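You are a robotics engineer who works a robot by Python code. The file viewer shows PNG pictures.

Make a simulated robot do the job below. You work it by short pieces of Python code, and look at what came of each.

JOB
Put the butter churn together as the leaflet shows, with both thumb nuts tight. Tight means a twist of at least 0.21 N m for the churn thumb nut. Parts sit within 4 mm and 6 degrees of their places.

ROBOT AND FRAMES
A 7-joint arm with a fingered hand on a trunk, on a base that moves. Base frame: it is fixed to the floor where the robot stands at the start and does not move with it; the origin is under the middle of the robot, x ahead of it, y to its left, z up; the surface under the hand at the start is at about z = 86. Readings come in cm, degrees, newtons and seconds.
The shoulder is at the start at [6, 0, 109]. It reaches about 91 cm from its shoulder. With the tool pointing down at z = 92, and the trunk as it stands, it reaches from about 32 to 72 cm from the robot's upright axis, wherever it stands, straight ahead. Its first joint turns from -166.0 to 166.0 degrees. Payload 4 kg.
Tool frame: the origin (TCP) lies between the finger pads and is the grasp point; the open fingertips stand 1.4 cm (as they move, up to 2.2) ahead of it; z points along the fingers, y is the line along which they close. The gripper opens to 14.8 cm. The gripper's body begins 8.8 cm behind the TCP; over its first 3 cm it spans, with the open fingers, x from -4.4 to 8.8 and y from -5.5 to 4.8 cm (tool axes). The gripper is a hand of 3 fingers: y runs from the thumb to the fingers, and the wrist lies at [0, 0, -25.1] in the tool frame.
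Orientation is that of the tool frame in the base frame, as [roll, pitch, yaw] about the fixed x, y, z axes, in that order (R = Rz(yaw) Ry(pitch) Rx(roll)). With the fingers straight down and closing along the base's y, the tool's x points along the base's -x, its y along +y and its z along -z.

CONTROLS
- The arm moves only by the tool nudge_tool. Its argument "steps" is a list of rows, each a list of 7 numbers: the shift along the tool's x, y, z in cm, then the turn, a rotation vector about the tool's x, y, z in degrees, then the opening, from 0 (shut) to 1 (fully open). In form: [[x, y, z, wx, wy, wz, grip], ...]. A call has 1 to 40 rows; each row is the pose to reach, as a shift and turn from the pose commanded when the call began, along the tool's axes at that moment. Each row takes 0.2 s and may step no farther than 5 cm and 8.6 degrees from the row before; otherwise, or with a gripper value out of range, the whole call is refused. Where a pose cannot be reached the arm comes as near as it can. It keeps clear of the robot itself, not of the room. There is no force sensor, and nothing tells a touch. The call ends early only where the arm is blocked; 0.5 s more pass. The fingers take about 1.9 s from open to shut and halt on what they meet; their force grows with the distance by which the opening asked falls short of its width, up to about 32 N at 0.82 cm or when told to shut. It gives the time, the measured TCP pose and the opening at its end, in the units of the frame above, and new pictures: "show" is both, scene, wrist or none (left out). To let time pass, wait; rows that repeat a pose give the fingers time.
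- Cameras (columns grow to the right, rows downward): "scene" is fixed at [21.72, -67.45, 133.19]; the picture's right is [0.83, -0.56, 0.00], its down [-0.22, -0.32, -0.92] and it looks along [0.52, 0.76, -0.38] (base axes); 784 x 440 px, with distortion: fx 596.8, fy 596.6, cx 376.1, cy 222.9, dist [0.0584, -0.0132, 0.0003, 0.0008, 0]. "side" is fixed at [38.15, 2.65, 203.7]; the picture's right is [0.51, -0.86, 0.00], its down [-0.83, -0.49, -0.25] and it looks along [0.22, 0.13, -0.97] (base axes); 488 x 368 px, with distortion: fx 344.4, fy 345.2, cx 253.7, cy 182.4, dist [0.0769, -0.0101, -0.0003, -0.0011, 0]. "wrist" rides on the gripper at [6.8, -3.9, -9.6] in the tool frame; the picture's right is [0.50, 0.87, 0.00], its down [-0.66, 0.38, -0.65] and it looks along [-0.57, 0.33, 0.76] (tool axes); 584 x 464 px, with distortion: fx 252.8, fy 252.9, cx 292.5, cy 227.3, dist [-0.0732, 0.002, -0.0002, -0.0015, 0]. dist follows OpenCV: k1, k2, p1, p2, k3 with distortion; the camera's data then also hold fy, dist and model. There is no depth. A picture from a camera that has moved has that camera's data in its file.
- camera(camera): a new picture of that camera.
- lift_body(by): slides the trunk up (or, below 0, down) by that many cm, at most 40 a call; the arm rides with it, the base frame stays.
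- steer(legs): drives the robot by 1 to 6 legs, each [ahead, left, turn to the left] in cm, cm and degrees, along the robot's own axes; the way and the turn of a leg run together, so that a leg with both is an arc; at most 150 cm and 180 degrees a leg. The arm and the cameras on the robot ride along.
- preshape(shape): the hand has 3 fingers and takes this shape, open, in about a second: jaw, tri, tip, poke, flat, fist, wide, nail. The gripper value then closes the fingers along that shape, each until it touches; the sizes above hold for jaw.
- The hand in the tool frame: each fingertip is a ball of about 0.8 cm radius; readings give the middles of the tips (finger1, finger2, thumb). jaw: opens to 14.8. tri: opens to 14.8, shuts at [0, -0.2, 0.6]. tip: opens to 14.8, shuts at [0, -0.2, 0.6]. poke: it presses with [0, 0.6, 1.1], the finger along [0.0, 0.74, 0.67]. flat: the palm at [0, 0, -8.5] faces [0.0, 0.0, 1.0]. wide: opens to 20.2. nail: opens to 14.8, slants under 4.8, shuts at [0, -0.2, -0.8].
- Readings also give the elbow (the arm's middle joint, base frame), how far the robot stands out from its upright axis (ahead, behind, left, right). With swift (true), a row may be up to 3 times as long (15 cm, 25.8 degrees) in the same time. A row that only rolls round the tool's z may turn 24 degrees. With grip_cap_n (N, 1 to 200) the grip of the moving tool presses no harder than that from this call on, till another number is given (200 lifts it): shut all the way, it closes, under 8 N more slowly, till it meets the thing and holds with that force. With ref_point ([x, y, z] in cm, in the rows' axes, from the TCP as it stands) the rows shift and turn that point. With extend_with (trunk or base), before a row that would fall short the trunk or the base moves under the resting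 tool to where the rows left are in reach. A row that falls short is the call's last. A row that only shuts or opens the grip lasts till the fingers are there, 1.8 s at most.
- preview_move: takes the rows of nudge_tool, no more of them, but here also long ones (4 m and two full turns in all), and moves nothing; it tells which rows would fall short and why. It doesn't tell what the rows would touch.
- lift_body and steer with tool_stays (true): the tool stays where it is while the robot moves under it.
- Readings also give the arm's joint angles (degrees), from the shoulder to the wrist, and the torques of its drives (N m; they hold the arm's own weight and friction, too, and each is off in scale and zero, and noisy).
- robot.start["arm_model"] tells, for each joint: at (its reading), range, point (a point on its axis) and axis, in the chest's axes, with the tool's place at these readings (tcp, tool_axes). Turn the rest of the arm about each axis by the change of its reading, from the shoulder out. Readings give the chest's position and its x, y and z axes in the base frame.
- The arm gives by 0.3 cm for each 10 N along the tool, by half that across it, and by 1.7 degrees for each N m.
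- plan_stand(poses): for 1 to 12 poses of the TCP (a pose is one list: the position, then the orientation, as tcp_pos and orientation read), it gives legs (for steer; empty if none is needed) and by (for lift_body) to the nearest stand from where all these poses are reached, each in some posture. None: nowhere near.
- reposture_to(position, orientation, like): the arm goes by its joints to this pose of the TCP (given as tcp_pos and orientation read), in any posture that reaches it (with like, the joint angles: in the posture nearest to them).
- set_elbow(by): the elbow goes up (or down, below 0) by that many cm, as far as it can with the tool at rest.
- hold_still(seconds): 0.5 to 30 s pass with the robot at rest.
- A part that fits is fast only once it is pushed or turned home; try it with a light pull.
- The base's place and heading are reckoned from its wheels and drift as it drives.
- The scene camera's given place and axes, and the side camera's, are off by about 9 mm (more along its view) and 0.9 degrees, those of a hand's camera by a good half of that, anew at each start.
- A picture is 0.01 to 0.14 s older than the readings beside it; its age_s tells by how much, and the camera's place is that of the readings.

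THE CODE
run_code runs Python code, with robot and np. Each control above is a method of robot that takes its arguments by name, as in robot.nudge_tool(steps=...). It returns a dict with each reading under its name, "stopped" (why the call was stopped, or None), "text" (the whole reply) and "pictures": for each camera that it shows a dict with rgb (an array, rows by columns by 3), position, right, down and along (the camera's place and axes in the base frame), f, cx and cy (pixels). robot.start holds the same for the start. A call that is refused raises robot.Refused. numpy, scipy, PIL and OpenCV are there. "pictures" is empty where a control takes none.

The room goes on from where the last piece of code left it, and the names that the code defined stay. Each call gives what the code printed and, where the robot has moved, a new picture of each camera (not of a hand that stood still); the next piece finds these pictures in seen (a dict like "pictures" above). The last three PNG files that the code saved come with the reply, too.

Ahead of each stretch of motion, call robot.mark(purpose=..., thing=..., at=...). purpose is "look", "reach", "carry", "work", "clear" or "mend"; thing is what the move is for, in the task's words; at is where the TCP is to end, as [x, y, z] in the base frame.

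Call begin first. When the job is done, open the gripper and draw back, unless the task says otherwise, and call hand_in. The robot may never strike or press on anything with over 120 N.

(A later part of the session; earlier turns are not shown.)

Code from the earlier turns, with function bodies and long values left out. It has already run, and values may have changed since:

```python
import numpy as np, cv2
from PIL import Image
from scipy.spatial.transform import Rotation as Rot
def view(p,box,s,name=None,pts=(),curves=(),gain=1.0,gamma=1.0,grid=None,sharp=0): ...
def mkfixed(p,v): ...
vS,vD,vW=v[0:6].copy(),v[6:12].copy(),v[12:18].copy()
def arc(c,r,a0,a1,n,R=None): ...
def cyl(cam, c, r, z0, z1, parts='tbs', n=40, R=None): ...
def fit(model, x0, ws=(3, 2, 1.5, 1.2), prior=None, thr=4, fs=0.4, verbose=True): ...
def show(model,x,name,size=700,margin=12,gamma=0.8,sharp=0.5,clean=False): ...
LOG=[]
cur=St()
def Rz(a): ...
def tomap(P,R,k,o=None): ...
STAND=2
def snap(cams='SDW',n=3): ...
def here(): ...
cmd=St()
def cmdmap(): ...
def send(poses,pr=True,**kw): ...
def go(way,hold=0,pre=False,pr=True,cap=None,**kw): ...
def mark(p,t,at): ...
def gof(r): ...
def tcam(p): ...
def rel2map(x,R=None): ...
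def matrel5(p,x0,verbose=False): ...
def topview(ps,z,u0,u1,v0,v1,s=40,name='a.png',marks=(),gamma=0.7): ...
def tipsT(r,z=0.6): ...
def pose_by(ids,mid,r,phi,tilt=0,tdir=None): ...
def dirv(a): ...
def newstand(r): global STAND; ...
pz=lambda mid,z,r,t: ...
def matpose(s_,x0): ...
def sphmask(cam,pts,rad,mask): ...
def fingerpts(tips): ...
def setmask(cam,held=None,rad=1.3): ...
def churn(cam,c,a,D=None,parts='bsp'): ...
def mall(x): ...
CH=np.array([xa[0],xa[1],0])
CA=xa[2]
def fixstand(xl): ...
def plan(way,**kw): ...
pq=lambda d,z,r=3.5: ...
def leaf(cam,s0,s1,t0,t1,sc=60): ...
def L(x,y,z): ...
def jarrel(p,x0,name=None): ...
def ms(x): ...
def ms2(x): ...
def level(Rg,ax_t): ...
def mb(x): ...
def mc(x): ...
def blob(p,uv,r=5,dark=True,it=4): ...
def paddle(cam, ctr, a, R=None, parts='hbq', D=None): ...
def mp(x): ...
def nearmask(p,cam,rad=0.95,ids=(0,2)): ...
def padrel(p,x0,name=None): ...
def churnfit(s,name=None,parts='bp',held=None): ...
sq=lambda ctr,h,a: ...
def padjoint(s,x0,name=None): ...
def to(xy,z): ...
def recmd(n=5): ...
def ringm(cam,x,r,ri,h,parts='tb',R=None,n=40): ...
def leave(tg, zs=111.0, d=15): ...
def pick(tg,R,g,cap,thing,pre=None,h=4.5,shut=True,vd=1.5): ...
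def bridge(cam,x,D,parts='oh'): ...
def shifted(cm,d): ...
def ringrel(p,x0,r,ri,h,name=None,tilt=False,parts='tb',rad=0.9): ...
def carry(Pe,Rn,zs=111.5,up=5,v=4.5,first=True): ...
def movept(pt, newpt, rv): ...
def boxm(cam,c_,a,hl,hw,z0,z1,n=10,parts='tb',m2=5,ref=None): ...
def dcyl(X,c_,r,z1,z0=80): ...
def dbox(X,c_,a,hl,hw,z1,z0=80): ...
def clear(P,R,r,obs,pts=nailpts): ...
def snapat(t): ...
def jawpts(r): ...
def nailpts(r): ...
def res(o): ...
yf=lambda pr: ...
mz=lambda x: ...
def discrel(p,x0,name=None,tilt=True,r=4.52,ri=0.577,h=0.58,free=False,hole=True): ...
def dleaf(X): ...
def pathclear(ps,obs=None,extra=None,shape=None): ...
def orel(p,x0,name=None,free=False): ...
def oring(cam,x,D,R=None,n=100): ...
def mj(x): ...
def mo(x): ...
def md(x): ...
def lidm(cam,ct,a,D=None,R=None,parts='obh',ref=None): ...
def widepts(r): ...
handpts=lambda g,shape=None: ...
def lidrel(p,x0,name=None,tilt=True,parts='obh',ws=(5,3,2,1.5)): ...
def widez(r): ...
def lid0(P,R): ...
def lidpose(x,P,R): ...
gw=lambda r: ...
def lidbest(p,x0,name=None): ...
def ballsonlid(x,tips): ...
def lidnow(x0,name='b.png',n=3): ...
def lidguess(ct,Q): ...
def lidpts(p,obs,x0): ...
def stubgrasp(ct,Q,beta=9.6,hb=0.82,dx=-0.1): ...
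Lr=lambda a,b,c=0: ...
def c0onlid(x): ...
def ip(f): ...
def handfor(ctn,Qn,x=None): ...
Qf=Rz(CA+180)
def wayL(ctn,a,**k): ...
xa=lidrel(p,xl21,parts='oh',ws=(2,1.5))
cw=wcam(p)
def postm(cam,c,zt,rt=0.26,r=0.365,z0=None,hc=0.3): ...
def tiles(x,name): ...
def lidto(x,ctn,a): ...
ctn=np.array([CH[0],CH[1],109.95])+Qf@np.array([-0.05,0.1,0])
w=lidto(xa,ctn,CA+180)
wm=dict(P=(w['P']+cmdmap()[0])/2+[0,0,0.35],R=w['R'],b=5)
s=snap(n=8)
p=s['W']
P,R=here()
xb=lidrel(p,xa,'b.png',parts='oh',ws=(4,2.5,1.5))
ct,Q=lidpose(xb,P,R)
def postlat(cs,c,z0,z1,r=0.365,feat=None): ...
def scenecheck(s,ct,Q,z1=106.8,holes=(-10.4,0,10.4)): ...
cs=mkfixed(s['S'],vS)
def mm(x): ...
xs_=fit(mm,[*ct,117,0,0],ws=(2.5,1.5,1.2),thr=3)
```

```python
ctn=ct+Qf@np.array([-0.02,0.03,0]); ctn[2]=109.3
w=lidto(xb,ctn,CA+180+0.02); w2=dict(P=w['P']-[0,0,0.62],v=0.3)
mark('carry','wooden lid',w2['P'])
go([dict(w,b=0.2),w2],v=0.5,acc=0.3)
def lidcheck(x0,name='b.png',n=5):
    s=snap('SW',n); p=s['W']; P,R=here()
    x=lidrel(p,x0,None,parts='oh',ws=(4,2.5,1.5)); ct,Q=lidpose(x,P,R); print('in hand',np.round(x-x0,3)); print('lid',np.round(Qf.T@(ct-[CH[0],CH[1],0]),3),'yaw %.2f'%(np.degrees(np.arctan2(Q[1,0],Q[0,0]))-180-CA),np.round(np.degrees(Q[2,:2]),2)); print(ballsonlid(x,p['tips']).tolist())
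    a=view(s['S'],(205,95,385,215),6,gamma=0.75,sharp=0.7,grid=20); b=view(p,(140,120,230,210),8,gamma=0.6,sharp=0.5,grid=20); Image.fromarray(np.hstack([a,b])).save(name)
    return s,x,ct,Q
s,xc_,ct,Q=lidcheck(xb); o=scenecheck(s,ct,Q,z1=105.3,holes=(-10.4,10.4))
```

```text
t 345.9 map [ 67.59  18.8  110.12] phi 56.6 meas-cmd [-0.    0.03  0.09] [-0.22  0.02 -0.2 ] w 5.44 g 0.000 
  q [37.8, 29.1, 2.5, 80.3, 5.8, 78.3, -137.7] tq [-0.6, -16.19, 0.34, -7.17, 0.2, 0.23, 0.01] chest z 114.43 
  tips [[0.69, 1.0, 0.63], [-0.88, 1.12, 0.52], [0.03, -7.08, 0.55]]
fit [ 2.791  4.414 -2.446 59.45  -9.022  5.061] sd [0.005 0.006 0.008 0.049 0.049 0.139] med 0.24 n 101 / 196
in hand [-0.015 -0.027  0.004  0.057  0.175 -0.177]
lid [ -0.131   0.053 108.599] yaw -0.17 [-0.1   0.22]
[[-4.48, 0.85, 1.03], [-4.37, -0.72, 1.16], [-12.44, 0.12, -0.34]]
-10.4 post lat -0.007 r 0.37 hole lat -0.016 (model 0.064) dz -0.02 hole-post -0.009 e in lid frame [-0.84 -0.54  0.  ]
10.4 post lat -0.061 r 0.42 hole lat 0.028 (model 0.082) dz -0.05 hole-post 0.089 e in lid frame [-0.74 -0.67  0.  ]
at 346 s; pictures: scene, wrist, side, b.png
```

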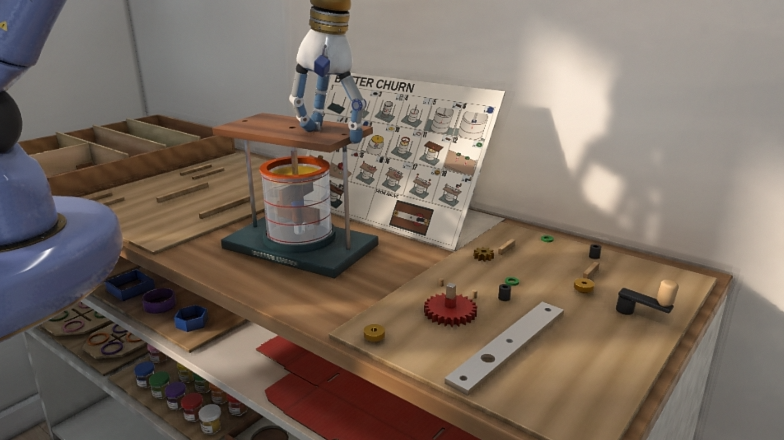

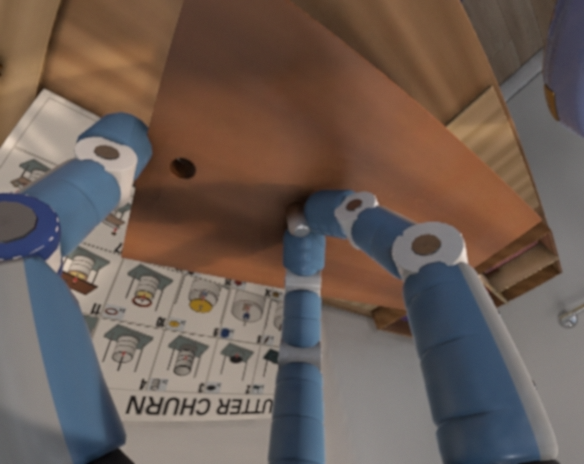

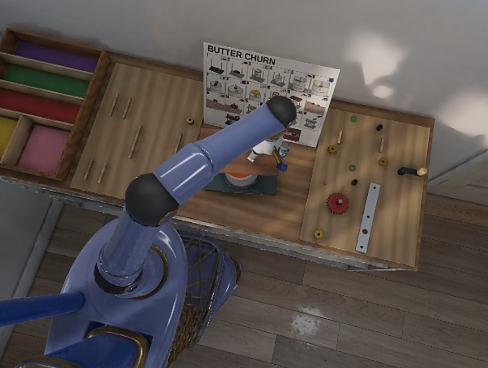

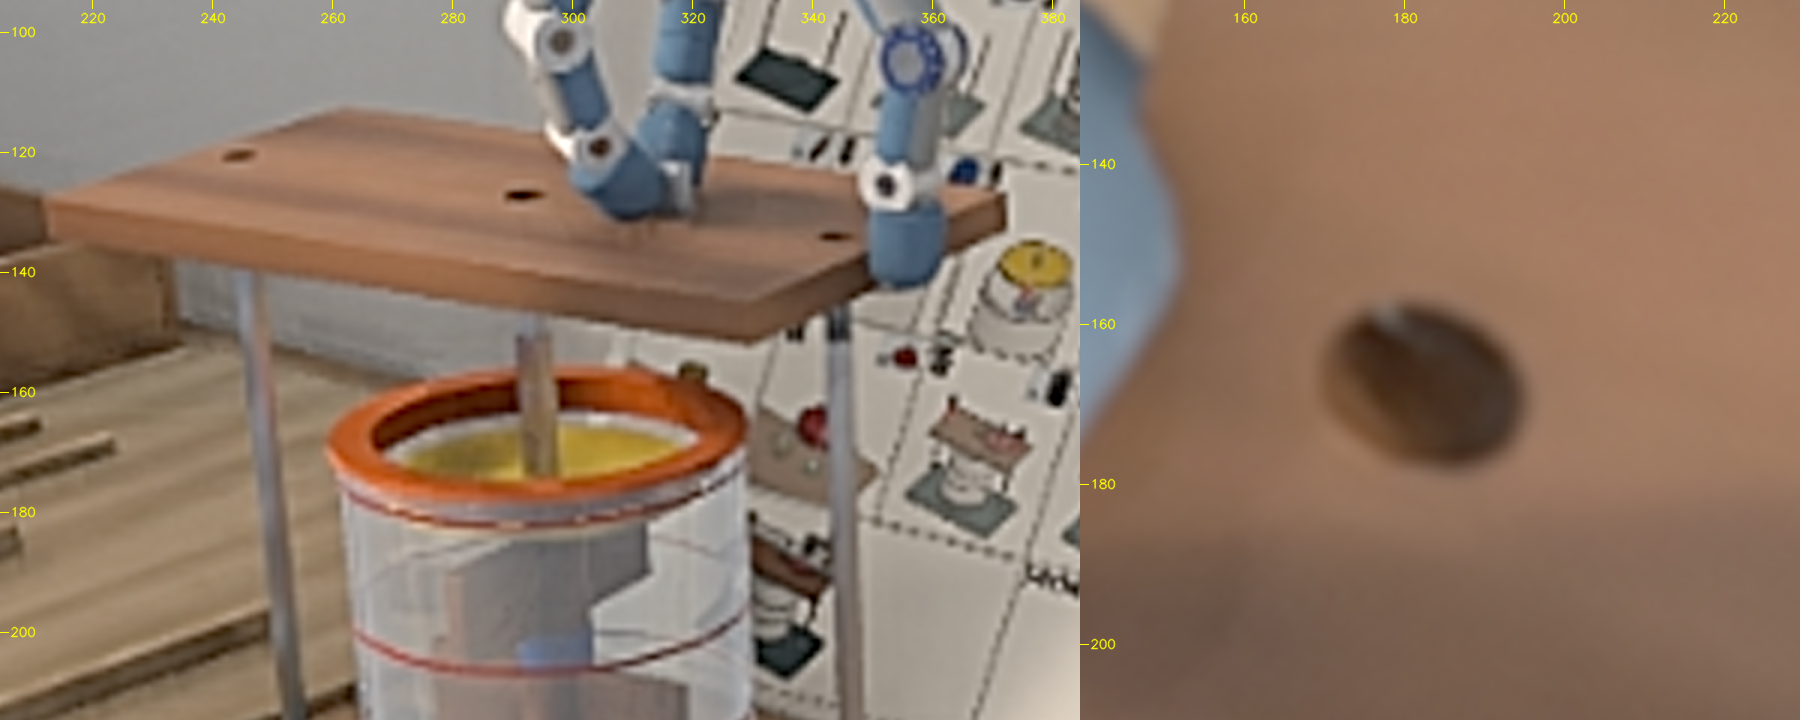

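```python
ctn=ct+Qf@np.array([0.02,0.02,0]); ctn[2]=106.0
P,R=here(); w=movept(ct,ctn,[0,0,0.15]); mark('carry','wooden lid',w['P'])
go([w],v=0.55,acc=0.3)
s,xd,ct,Q=lidcheck(xc_)
```

```text
t 347.3 map [ 67.66  18.9  108.28] phi 56.7 meas-cmd [0.08 0.12 0.85] [-0.17 -0.29 -0.25] w 5.5 g 0.000 
  q [38.0, 29.9, 2.6, 82.4, 5.9, 75.3, -138.2] tq [0.2, -6.76, -0.21, -1.64, -0.49, -0.97, -0.02] chest z 114.38 
  tips [[0.53, 0.9, 0.62], [-0.89, 1.05, 0.48], [0.03, -7.08, 0.55]]
fit [ 2.791  4.386 -2.337 59.464 -9.262  3.995] sd [0.006 0.005 0.008 0.051 0.042 0.136] med 0.18 n 100 / 196
in hand [ 0.    -0.028  0.109  0.014 -0.241 -1.065]
lid [ -0.291   0.175 106.963] yaw -0.19 [ 0.16 -1.11]
[[-4.54, 0.68, 0.96], [-4.4, -0.74, 1.09], [-12.4, 0.12, -0.37]]
at 347 s; pictures: scene, wrist, side, b.png
```

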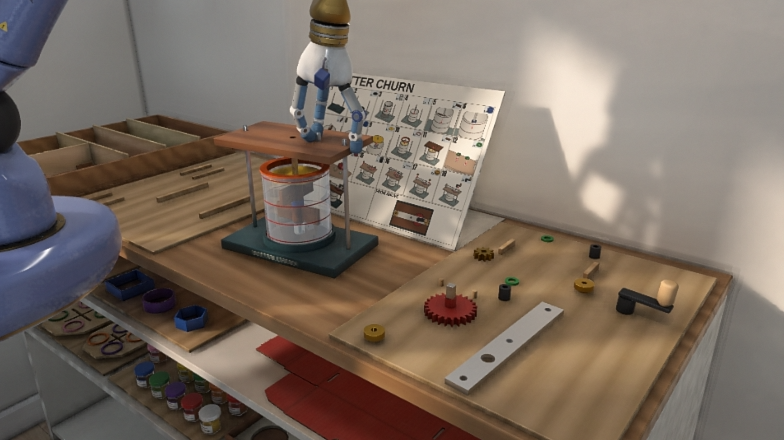

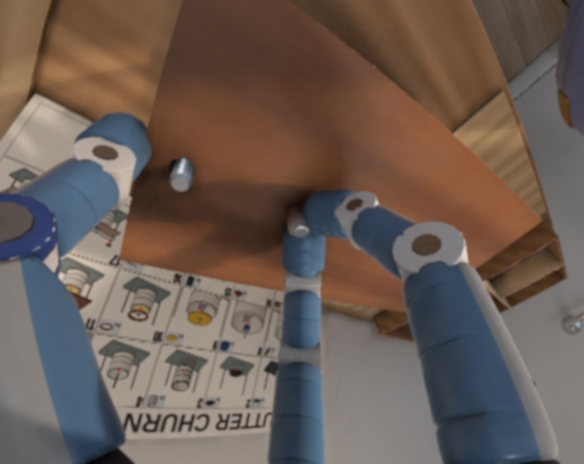

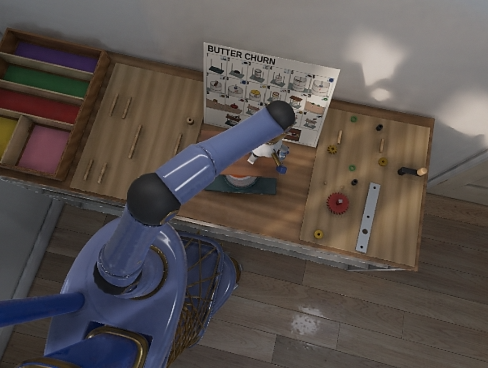

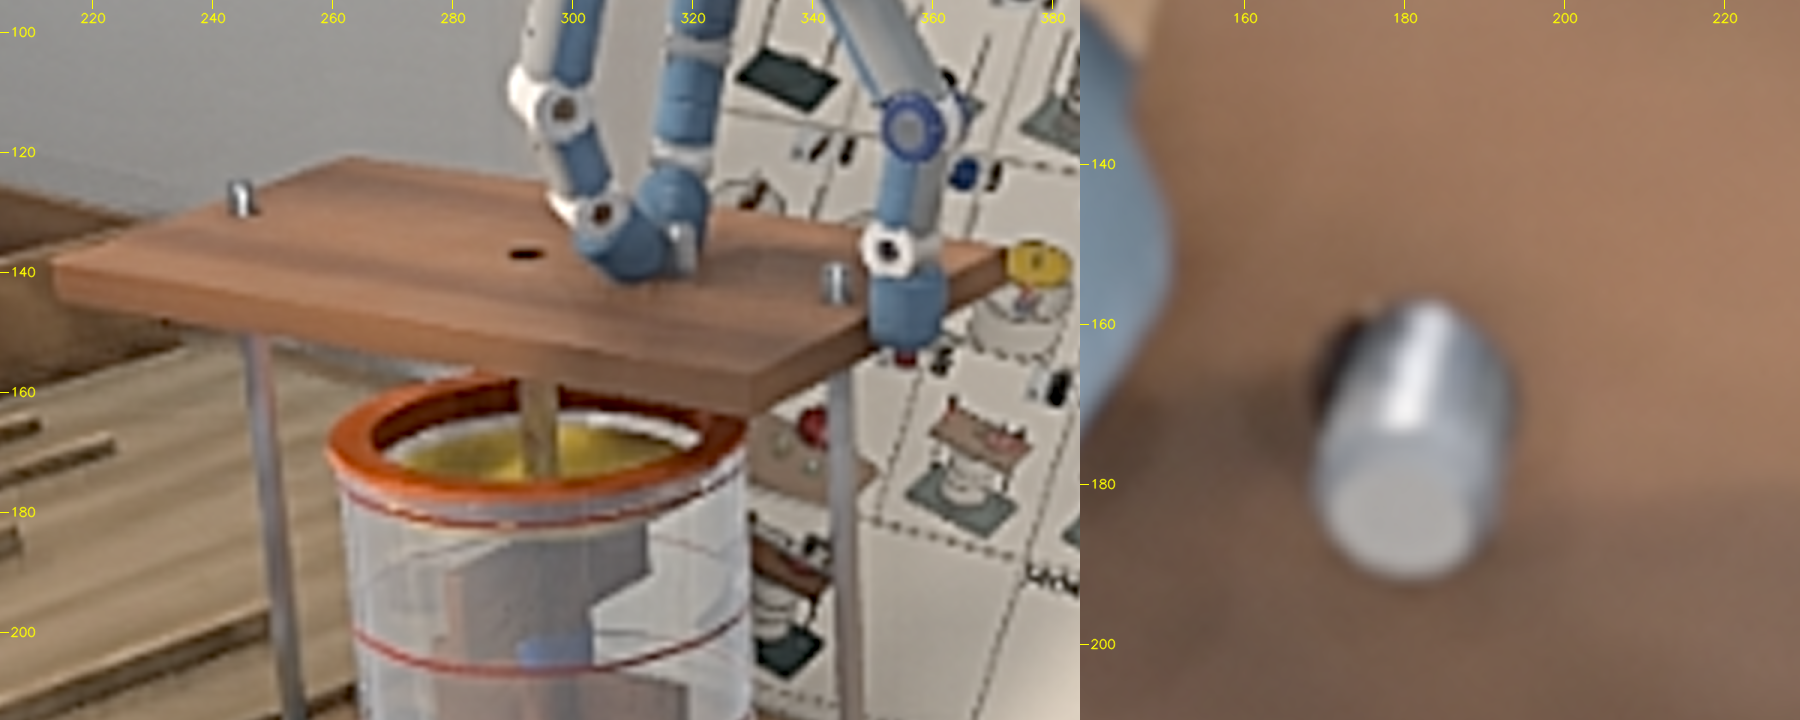

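```python
sblk=s; Pc,Rc=cmdmap()
send([(Pc+[0,0,z],Rc,0.0) for z in (0.35,0.7,0.9)])
s,xe,ct,Q=lidcheck(xd,n=8)
def nearpost(p,x,name=None):
    cam=tcam(p); Qr=Rot.from_rotvec(np.radians([x[4],x[5],0])).as_matrix()@Rz(x[3]); Lr=lambda a,b,c=0:np.array(x[:3])+Qr@np.array([a,b,c]); p.pop('mask',None)
    P,R=tomap(p['P2'],p['R2'],p['stand']); ct,Q=lidpose(x,P,R); h=107.8-(ct+Q@np.array([-10.4,0,0]))[2]
    Rp=Qr@Q.T@Qf
    def mm(y):
        c=Lr(-10.4+y[0],y[1]); return [(cam,k) for k in cyl(cam,c,y[2],0.0,y[3]-0.28,'s',60,Rp)+cyl(cam,c,y[2],0.0,0.0,'F',24,Rp)+cyl(cam,c,y[4],0,y[3],'t',24,Rp)]
    y=fit(mm,[0,0,0.365,h,0.27],ws=(3,2,1.5,1.2),thr=2,prior=[0.3,0.3,0.05,0.2,0.05])
    def m2(y): return mm(y)+[(cam,arc(Lr(-10.4,0),0.44,0,6.2,24,Qr))]
    if name: show(m2,y,name,600,margin=8,clean=True,gamma=0.6)
    return y
y=nearpost(sblk['W'],xd,'a.png'); y=nearpost(s['W'],xe,'c.png')
```

```text
t 348.2 map [ 67.77  18.72 108.4 ] phi 56.7 meas-cmd [ 0.19 -0.06  0.07] [-0.17 -0.07 -0.25] w 5.5 g 0.000 
  q [37.9, 29.9, 2.6, 82.1, 5.7, 75.8, -138.0] tq [0.26, -15.87, -0.2, -8.44, -0.01, -0.36, 0.0] chest z 114.31 
  tips [[0.69, 0.8, 0.53], [-0.9, 1.01, 0.56], [0.03, -7.08, 0.55]]
fit [ 2.786  4.343 -2.4   59.381 -9.24   4.019] sd [0.006 0.005 0.008 0.055 0.044 0.138] med 0.2 n 101 / 196
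in hand [-0.005 -0.044 -0.063 -0.083  0.022  0.023]
lid [ -0.21    0.136 106.962] yaw -0.24 [ 0.24 -0.79]
[[-4.62, 0.85, 1.1], [-4.39, -0.74, 1.08], [-12.37, 0.12, -0.3]]
fit [ 0.037 -0.083  0.357  0.718  0.338] sd [0.003 0.014 0.004 0.026 0.008] med 0.18 n 49 / 60
fit [0.048 0.06  0.349 1.002 0.329] sd [0.004 0.017 0.005 0.029 0.006] med 0.26 n 47 / 60
at 348 s; pictures: scene, wrist, side, b.png, a.png, c.png
```

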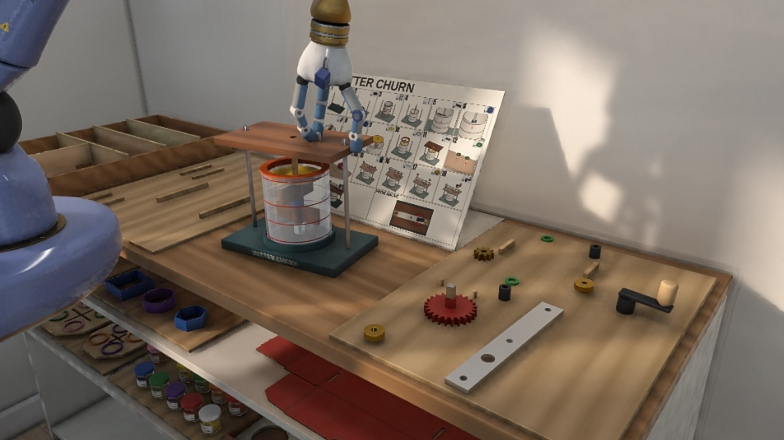

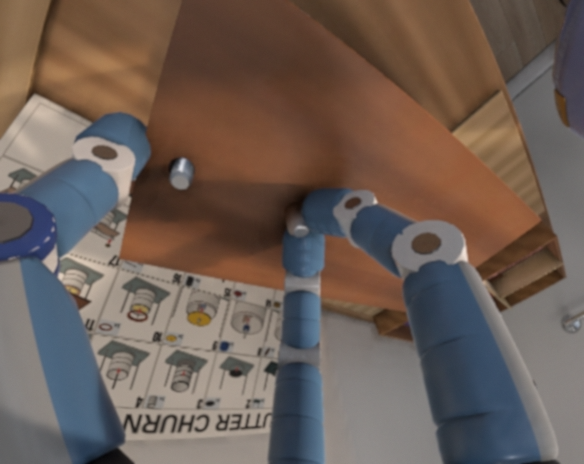

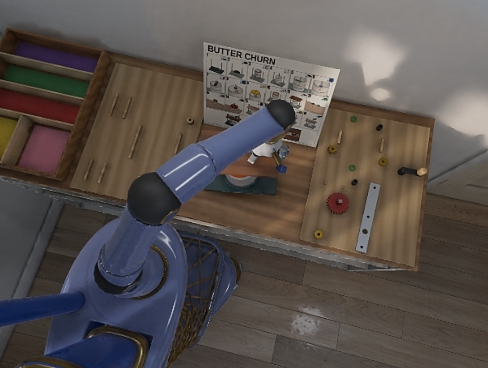

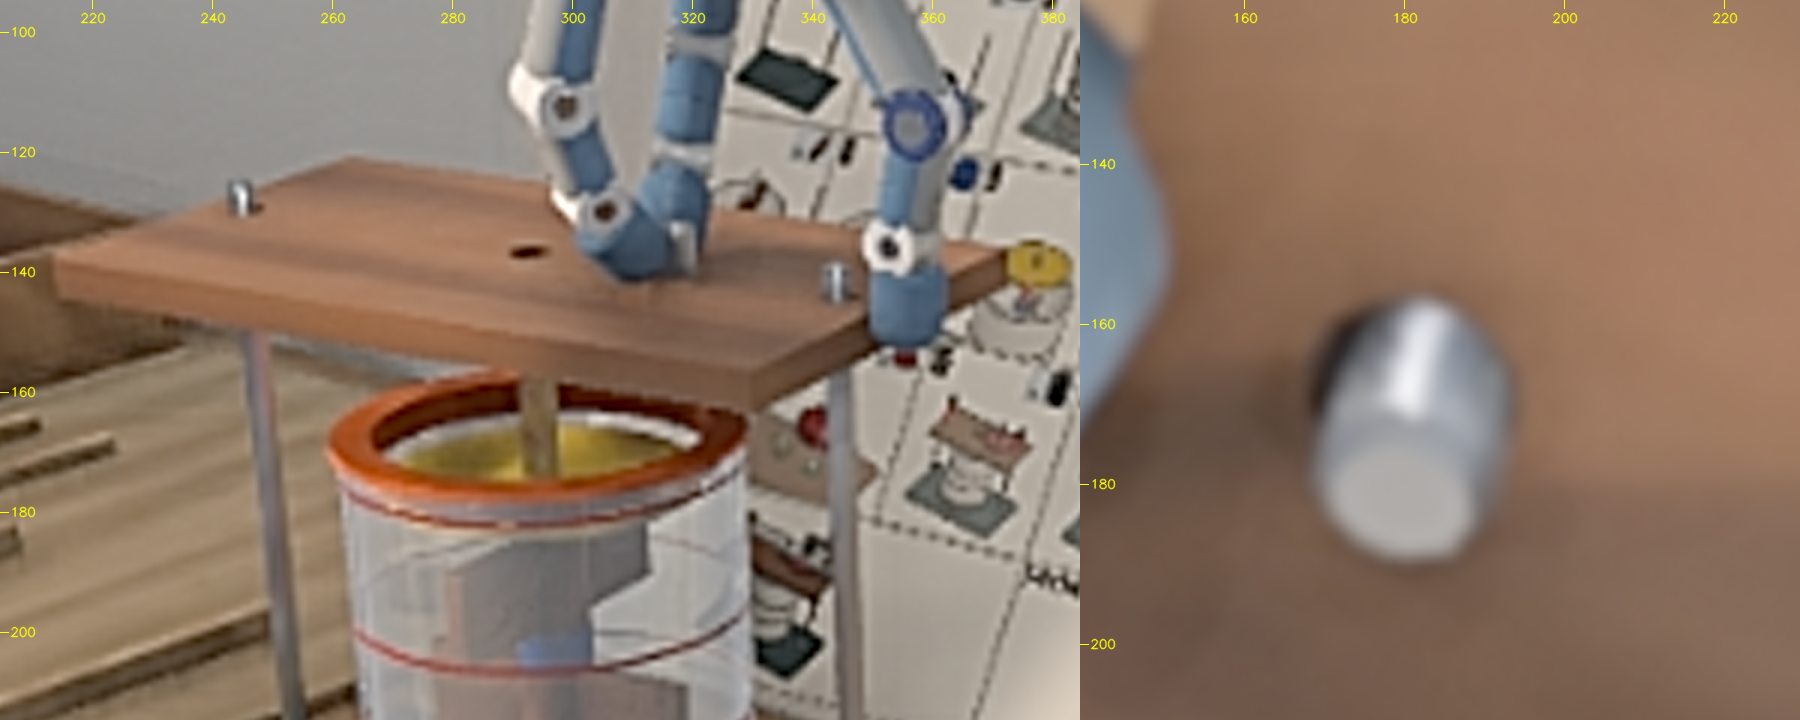

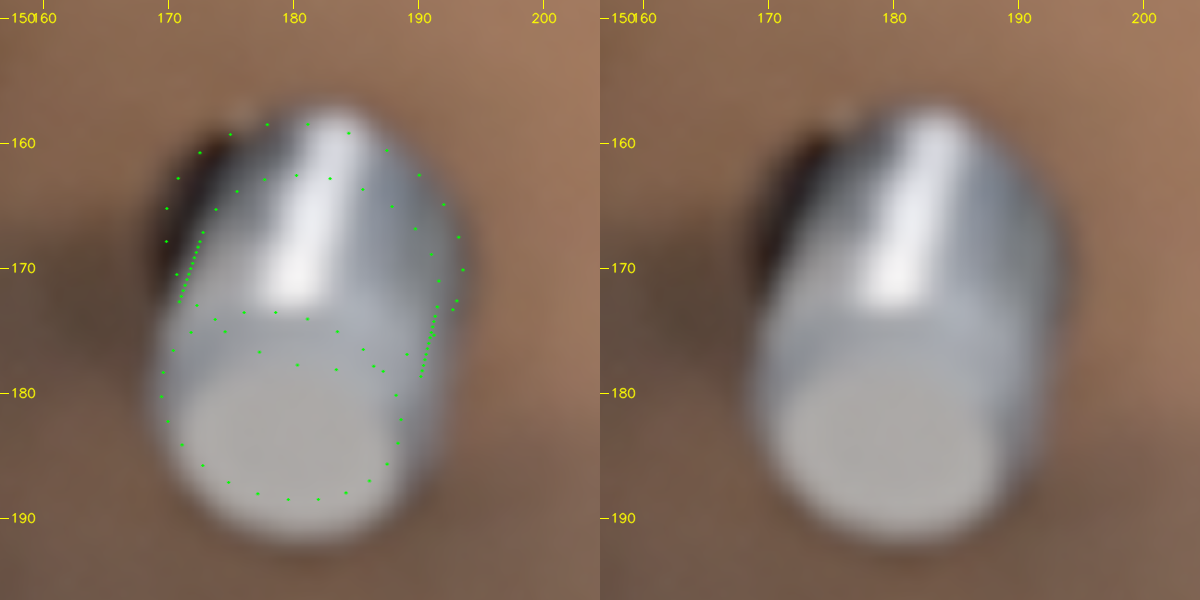

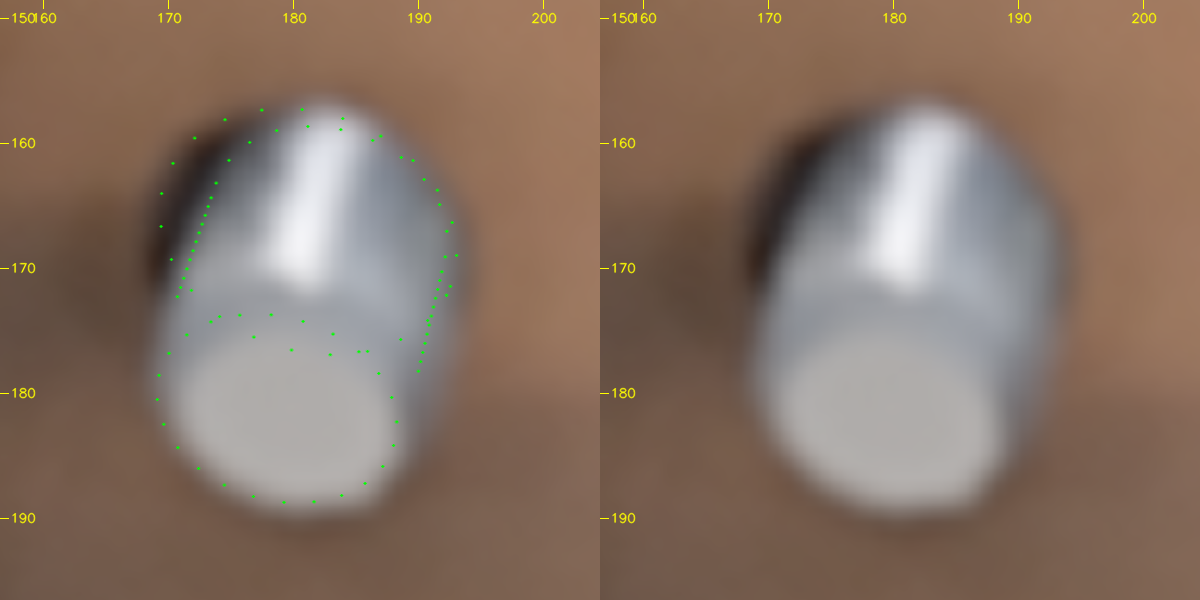

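```python
AM=robot.start['arm_model']; print(AM if len(str(AM))<2500 else str(AM)[:2500])
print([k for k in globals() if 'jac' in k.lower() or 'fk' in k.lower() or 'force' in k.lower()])
```

```text
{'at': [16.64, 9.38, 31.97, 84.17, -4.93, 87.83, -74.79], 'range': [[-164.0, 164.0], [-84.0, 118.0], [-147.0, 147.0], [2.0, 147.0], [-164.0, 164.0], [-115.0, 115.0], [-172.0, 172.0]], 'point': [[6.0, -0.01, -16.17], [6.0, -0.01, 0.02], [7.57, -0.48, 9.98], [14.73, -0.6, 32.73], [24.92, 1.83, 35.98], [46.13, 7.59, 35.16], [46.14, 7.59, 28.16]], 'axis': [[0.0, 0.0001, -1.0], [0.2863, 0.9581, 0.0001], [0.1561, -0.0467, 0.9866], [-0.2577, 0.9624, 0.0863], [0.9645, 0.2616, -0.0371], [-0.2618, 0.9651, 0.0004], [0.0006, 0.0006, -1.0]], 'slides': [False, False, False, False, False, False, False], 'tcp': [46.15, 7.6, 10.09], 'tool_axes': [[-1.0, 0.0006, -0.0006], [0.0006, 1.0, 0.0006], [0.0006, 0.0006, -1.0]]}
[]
at 348 s; pictures: none, as the robot has not moved
```

```python
def jac(l):
    q=np.radians(np.array(l['joint angles'])-np.array(AM['at'])); Rr=np.eye(3); t=np.zeros(3); ax=[];pt=[]
    for i in range(7):
        a=Rr@np.array(AM['axis'][i]); p_=Rr@np.array(AM['point'][i])+t; ax.append(a); pt.append(p_)
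        Qi=Rot.from_rotvec(a/np.linalg.norm(a)*q[i]).as_matrix(); Rr=Qi@Rr; t=Qi@(t-p_)+p_
    tcp=Rr@np.array(AM['tcp'])+t; Cx=np.array(l['chest axes']).T
    J=np.array([np.r_[Cx@np.cross(a,(tcp-p_)/100),Cx@a] for a,p_ in zip(ax,pt)])
    return J
TS=np.array([0.6,0.9,0.5,0.5,0.15,0.15,0.04])
def wrench(l,l0,Qv=None):
    J=jac(l); d=np.array(l['joint torques'])-np.array(l0['joint torques'])
    A=np.vstack([-J/TS[:,None],np.diag([1/30]*3+[1/0.6]*3)]); w=np.linalg.lstsq(A,np.r_[d/TS,np.zeros(6)],rcond=None)[0]
    Qv=np.eye(3) if Qv is None else Qv
    return np.round(Qv.T@w[:3],1),np.round(Qv.T@w[3:],2)
for l in LOG[-4:]: print(l['clock'],'force on hand (lid axes)',*wrench(l,LOG[-3],Qf))
print(scenecheck(s,ct,Q,z1=104,holes=(0,)) if False else '')
ps_=s['S']; Image.fromarray(np.hstack([view(ps_,b,22,gamma=0.7,sharp=0.8,grid=5) for b in ((234,118,258,142),(333,132,357,156),(281,126,305,150))])).save('a.png')
```

```text
344.9 force on hand (lid axes) [-0.3  0.   0.5] [0.1  0.05 0.01]
345.9 force on hand (lid axes) [0. 0. 0.] [0. 0. 0.]
347.3 force on hand (lid axes) [ 1.3  0.1 21. ] [ 0.24 -0.08  0.01]
348.2 force on hand (lid axes) [ 3.5  1.5 -0.4] [-0.11  0.25 -0.03]
at 348 s; pictures: a.png
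```

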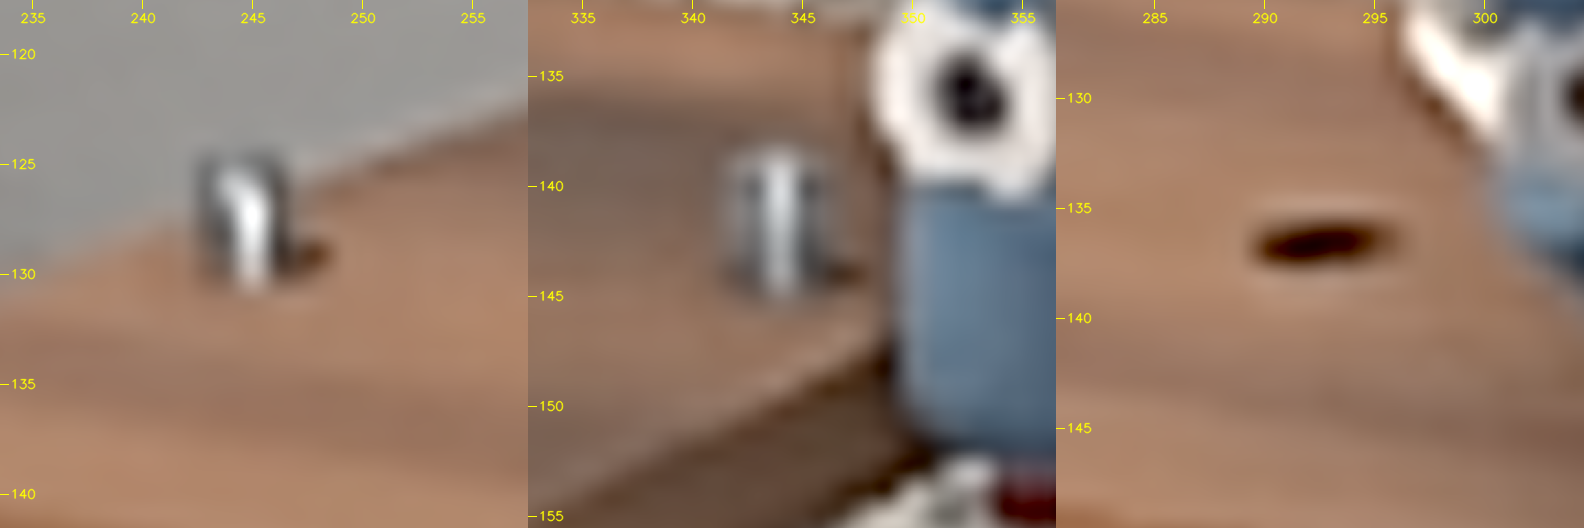

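```python
Pc,Rc=cmdmap(); d=Qf@np.array([0.22,0.08,0.12]); rv=Qf@np.array([0.6,0.2,0.08])
w=movept(ct,ct+d,rv); mark('work','wooden lid',w['P'])
go([w],v=0.15,acc=0.2)
s,xf,ct,Q=lidcheck(xe,n=8); print(*wrench(LOG[-1],[l for l in LOG if l['clock']==345.9][0],Qf))
ps_=s['S']; Image.fromarray(np.hstack([view(ps_,b,22,gamma=0.7,sharp=0.8,grid=5) for b in ((234,118,258,142),(333,132,357,156))]+[view(s['W'],(160,150,204,194),12,gamma=0.6,sharp=0.5,grid=10)])).save('a.png')
```

```text
t 349.0 map [ 67.53  19.01 108.43] phi 56.8 meas-cmd [ 0.1   0.05 -0.04] [ 0.32 -0.16 -0.23] w 5.5 g 0.000 
  q [37.8, 29.6, 2.6, 82.3, 5.7, 76.1, -137.8] tq [-0.57, -15.44, 0.38, -7.42, 0.21, 0.32, 0.03] chest z 114.34 
  tips [[0.69, 0.8, 0.53], [-0.9, 1.01, 0.56], [0.03, -7.08, 0.55]]
fit [ 2.791  4.303 -2.393 59.303 -9.509  3.48 ] sd [0.006 0.006 0.008 0.046 0.043 0.164] med 0.2 n 97 / 196
in hand [ 0.005 -0.04   0.007 -0.078 -0.269 -0.539]
lid [  0.028   0.051 107.079] yaw -0.40 [ 0.46 -1.13]
[[-4.59, 0.85, 1.11], [-4.36, -0.73, 1.07], [-12.34, 0.12, -0.29]]
[ 0.6  0.7 -0. ] [-0.2   0.21 -0.01]
at 349 s; pictures: scene, wrist, side, b.png, a.png
```

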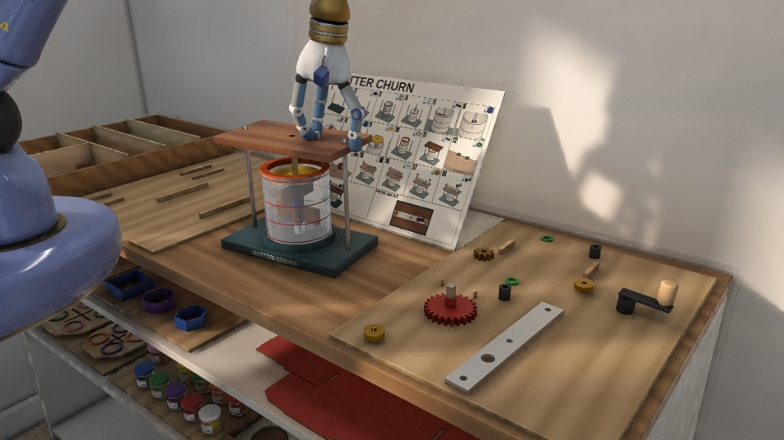

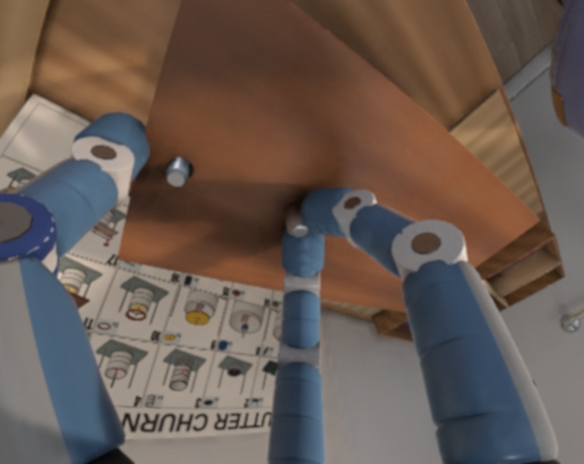

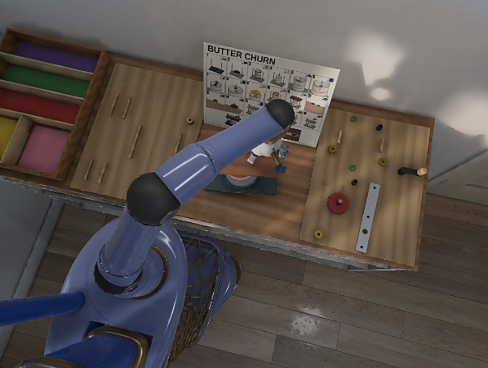

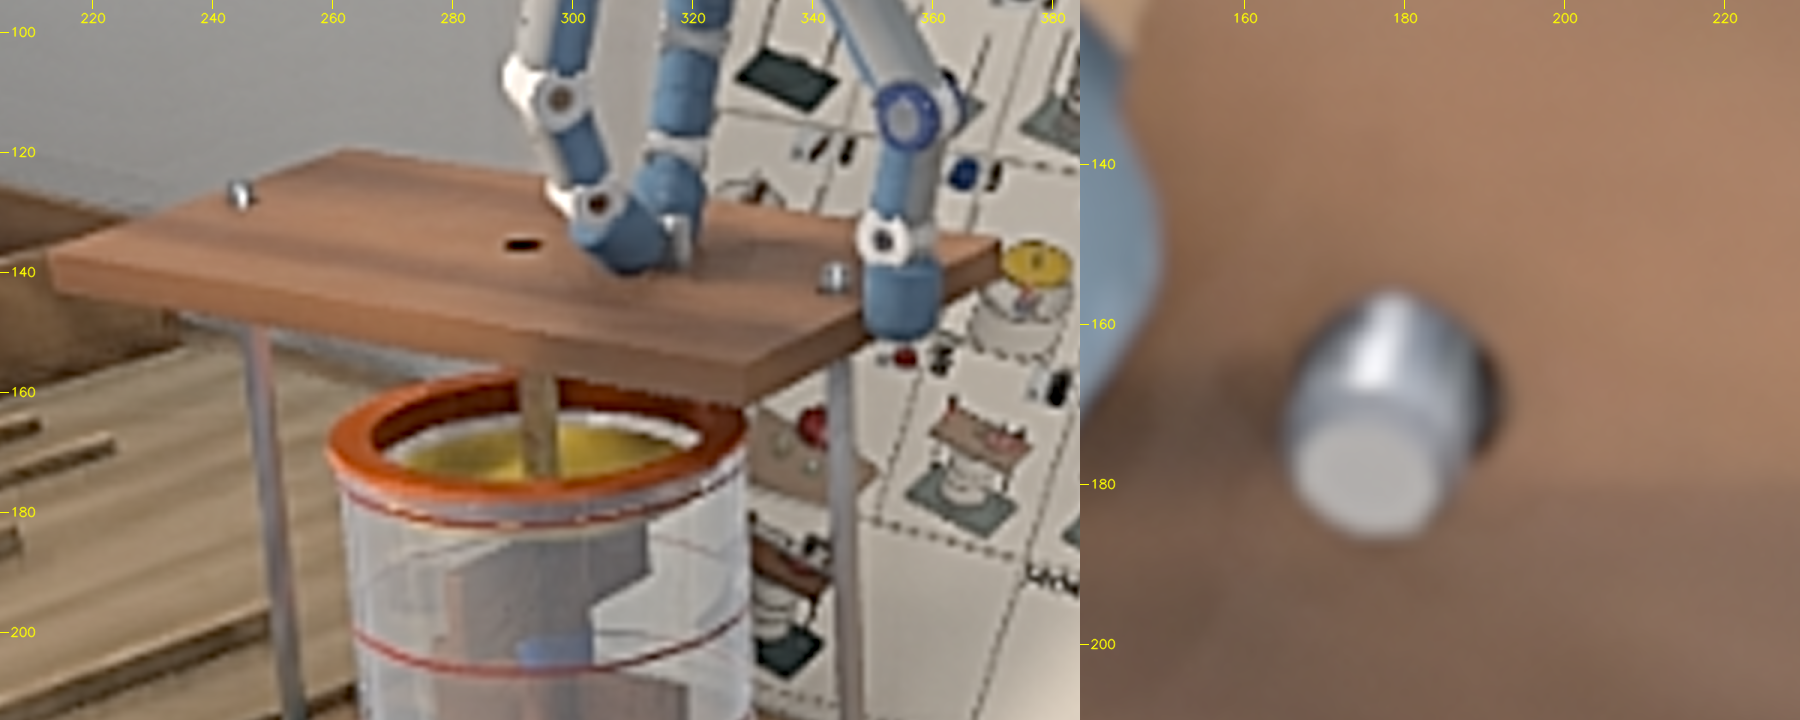

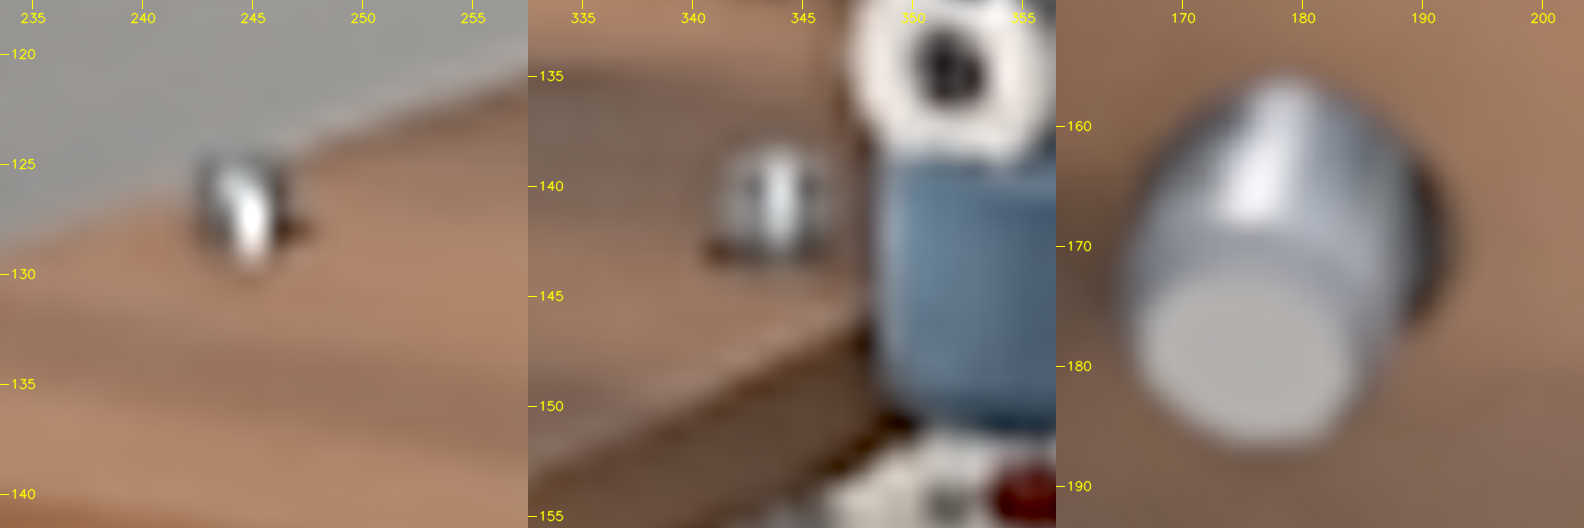

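```python
l0=[l for l in LOG if l['clock']==345.9][0]
pn=ct+Q@np.array([-10.4,0,0]); w=movept(pn,pn+Qf@np.array([-0.05,0,0]),Qf@np.array([0.5,0.3,0.38]))
w2=dict(P=w['P']-[0,0,0.45],v=0.15); mark('work','wooden lid',w2['P'])
go([dict(w,b=0.02),w2],v=0.15,acc=0.2)
def postzoom(s,ct,Q,name='a.png'):
    cs=mkfixed(s['S'],vS); tl=[]
    for xl in (10.4,-10.4):
        uv=cs.proj(ct+Q@np.array([xl,0,0])).round(); tl.append(view(s['S'],(uv[0]-12,uv[1]-14,uv[0]+12,uv[1]+10),22,gamma=0.7,sharp=0.8,grid=5))
    Image.fromarray(np.hstack(tl+[view(s['W'],(160,150,204,194),12,gamma=0.6,sharp=0.5,grid=10)])).save(name)
s,xg,ct,Q=lidcheck(xf,n=8); print(*wrench(LOG[-1],l0,Qf)); postzoom(s,ct,Q)
```

```text
t 350.0 map [ 67.5   18.97 108.13] phi 57.2 meas-cmd [0.07 0.06 0.13] [ 0.   -0.21 -0.2 ] w 5.47 g 0.000 
  q [37.4, 29.9, 2.6, 82.4, 5.0, 75.6, -137.8] tq [-0.16, -15.44, 0.4, -7.36, 0.2, 0.21, -0.05] chest z 114.34 
  tips [[0.69, 0.8, 0.53], [-0.9, 1.01, 0.56], [0.03, -7.08, 0.55]]
fit [ 2.837  4.3   -2.414 59.039 -9.421  4.157] sd [0.006 0.005 0.008 0.054 0.042 0.148] med 0.18 n 91 / 196
in hand [ 0.046 -0.003 -0.021 -0.264  0.089  0.677]
lid [ -0.203   0.086 106.492] yaw -0.09 [-0.4  -0.05]
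[[-4.63, 0.89, 1.1], [-4.38, -0.7, 1.08], [-12.36, 0.11, -0.33]]
[1.1 0.3 0.4] [-0.04  0.26 -0.06]
at 350 s; pictures: scene, wrist, side, b.png, a.png
```

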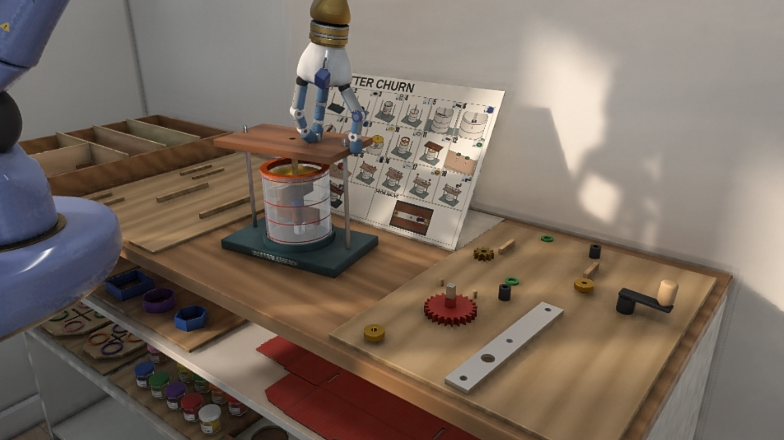

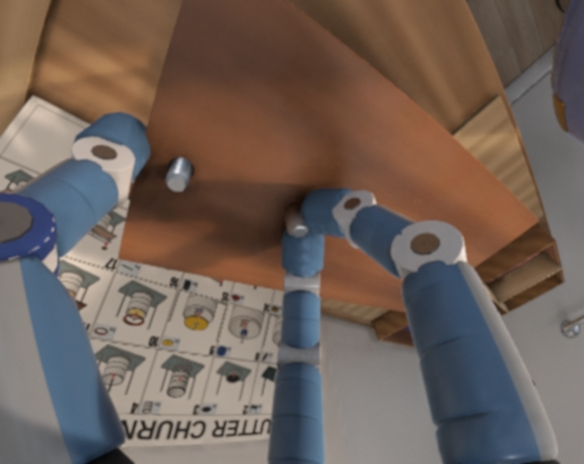

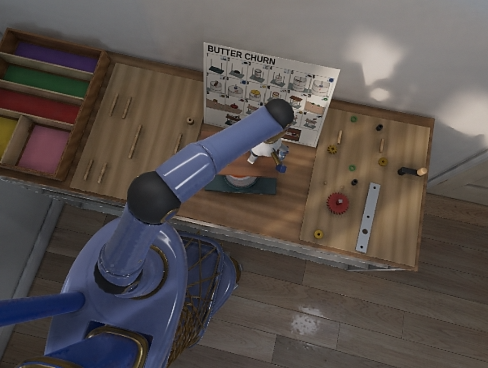

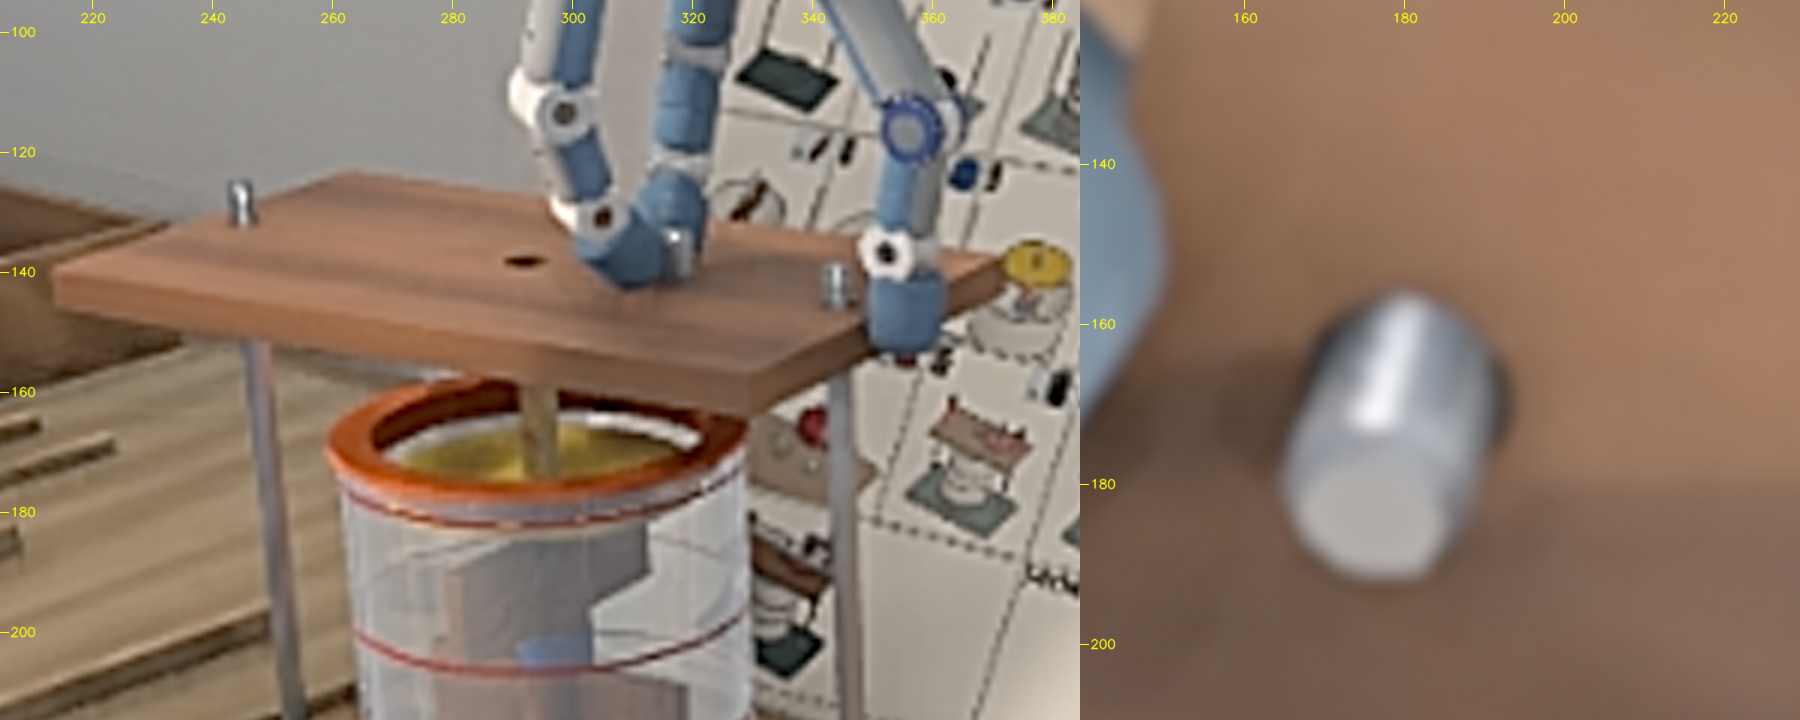

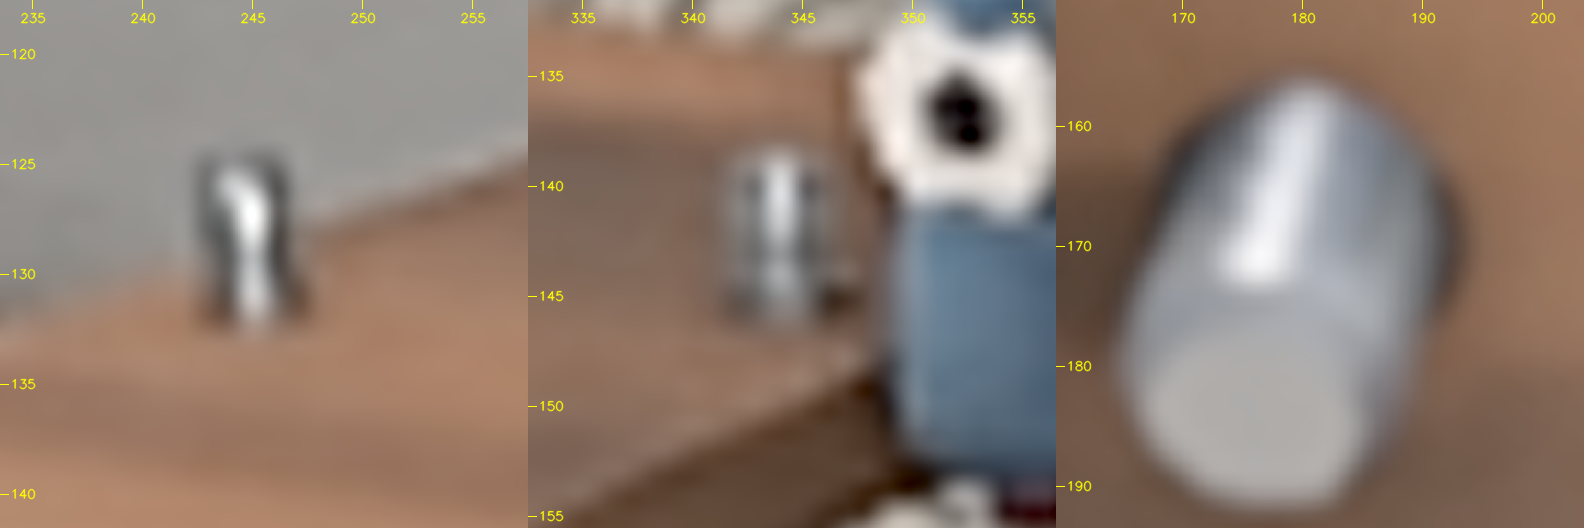

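```python
def guarded(steps,l0,lim=4.0,Qv=None,v=0.35):
    for dz in steps:
        Pc,Rc=cmdmap(); go([dict(P=Pc-[0,0,dz])],v=v,acc=0.25,pr=False)
        F,T=wrench(LOG[-1],l0,Qv); P,_=tomap(cur.P,cur.R,STAND); print('z %.2f'%P[2],'lag %.2f'%(cur.P[2]-cmd.P[2]),F,T)
        if F[2]>lim: return False
    return True
mark('carry','wooden lid',cmdmap()[0]-[0,0,3.7])
ok=guarded([0.45,0.6,0.45],l0,Qv=Qf)
s,xh,ct,Q=lidcheck(xg,n=5)
```

```text
z 107.57 lag 0.02 [ 0.6 -0.   0.1] [ 0.02  0.22 -0.03]
z 107.04 lag 0.09 [ 0.4  0.6 -0.2] [-0.21  0.2  -0.02]
z 106.61 lag 0.11 [-0.1 -0.6 -0. ] [ 0.13  0.06 -0.01]
fit [ 2.837  4.312 -2.392 59.035 -9.161  4.056] sd [0.006 0.006 0.011 0.059 0.073 0.143] med 0.25 n 94 / 196
in hand [-0.     0.012  0.022 -0.005  0.26  -0.101]
lid [  0.012   0.157 105.045] yaw -0.04 [-0.02  0.  ]
[[-4.48, 0.79, 1.11], [-4.39, -0.7, 1.08], [-12.37, 0.11, -0.3]]
at 352 s; pictures: scene, wrist, side, b.png
```

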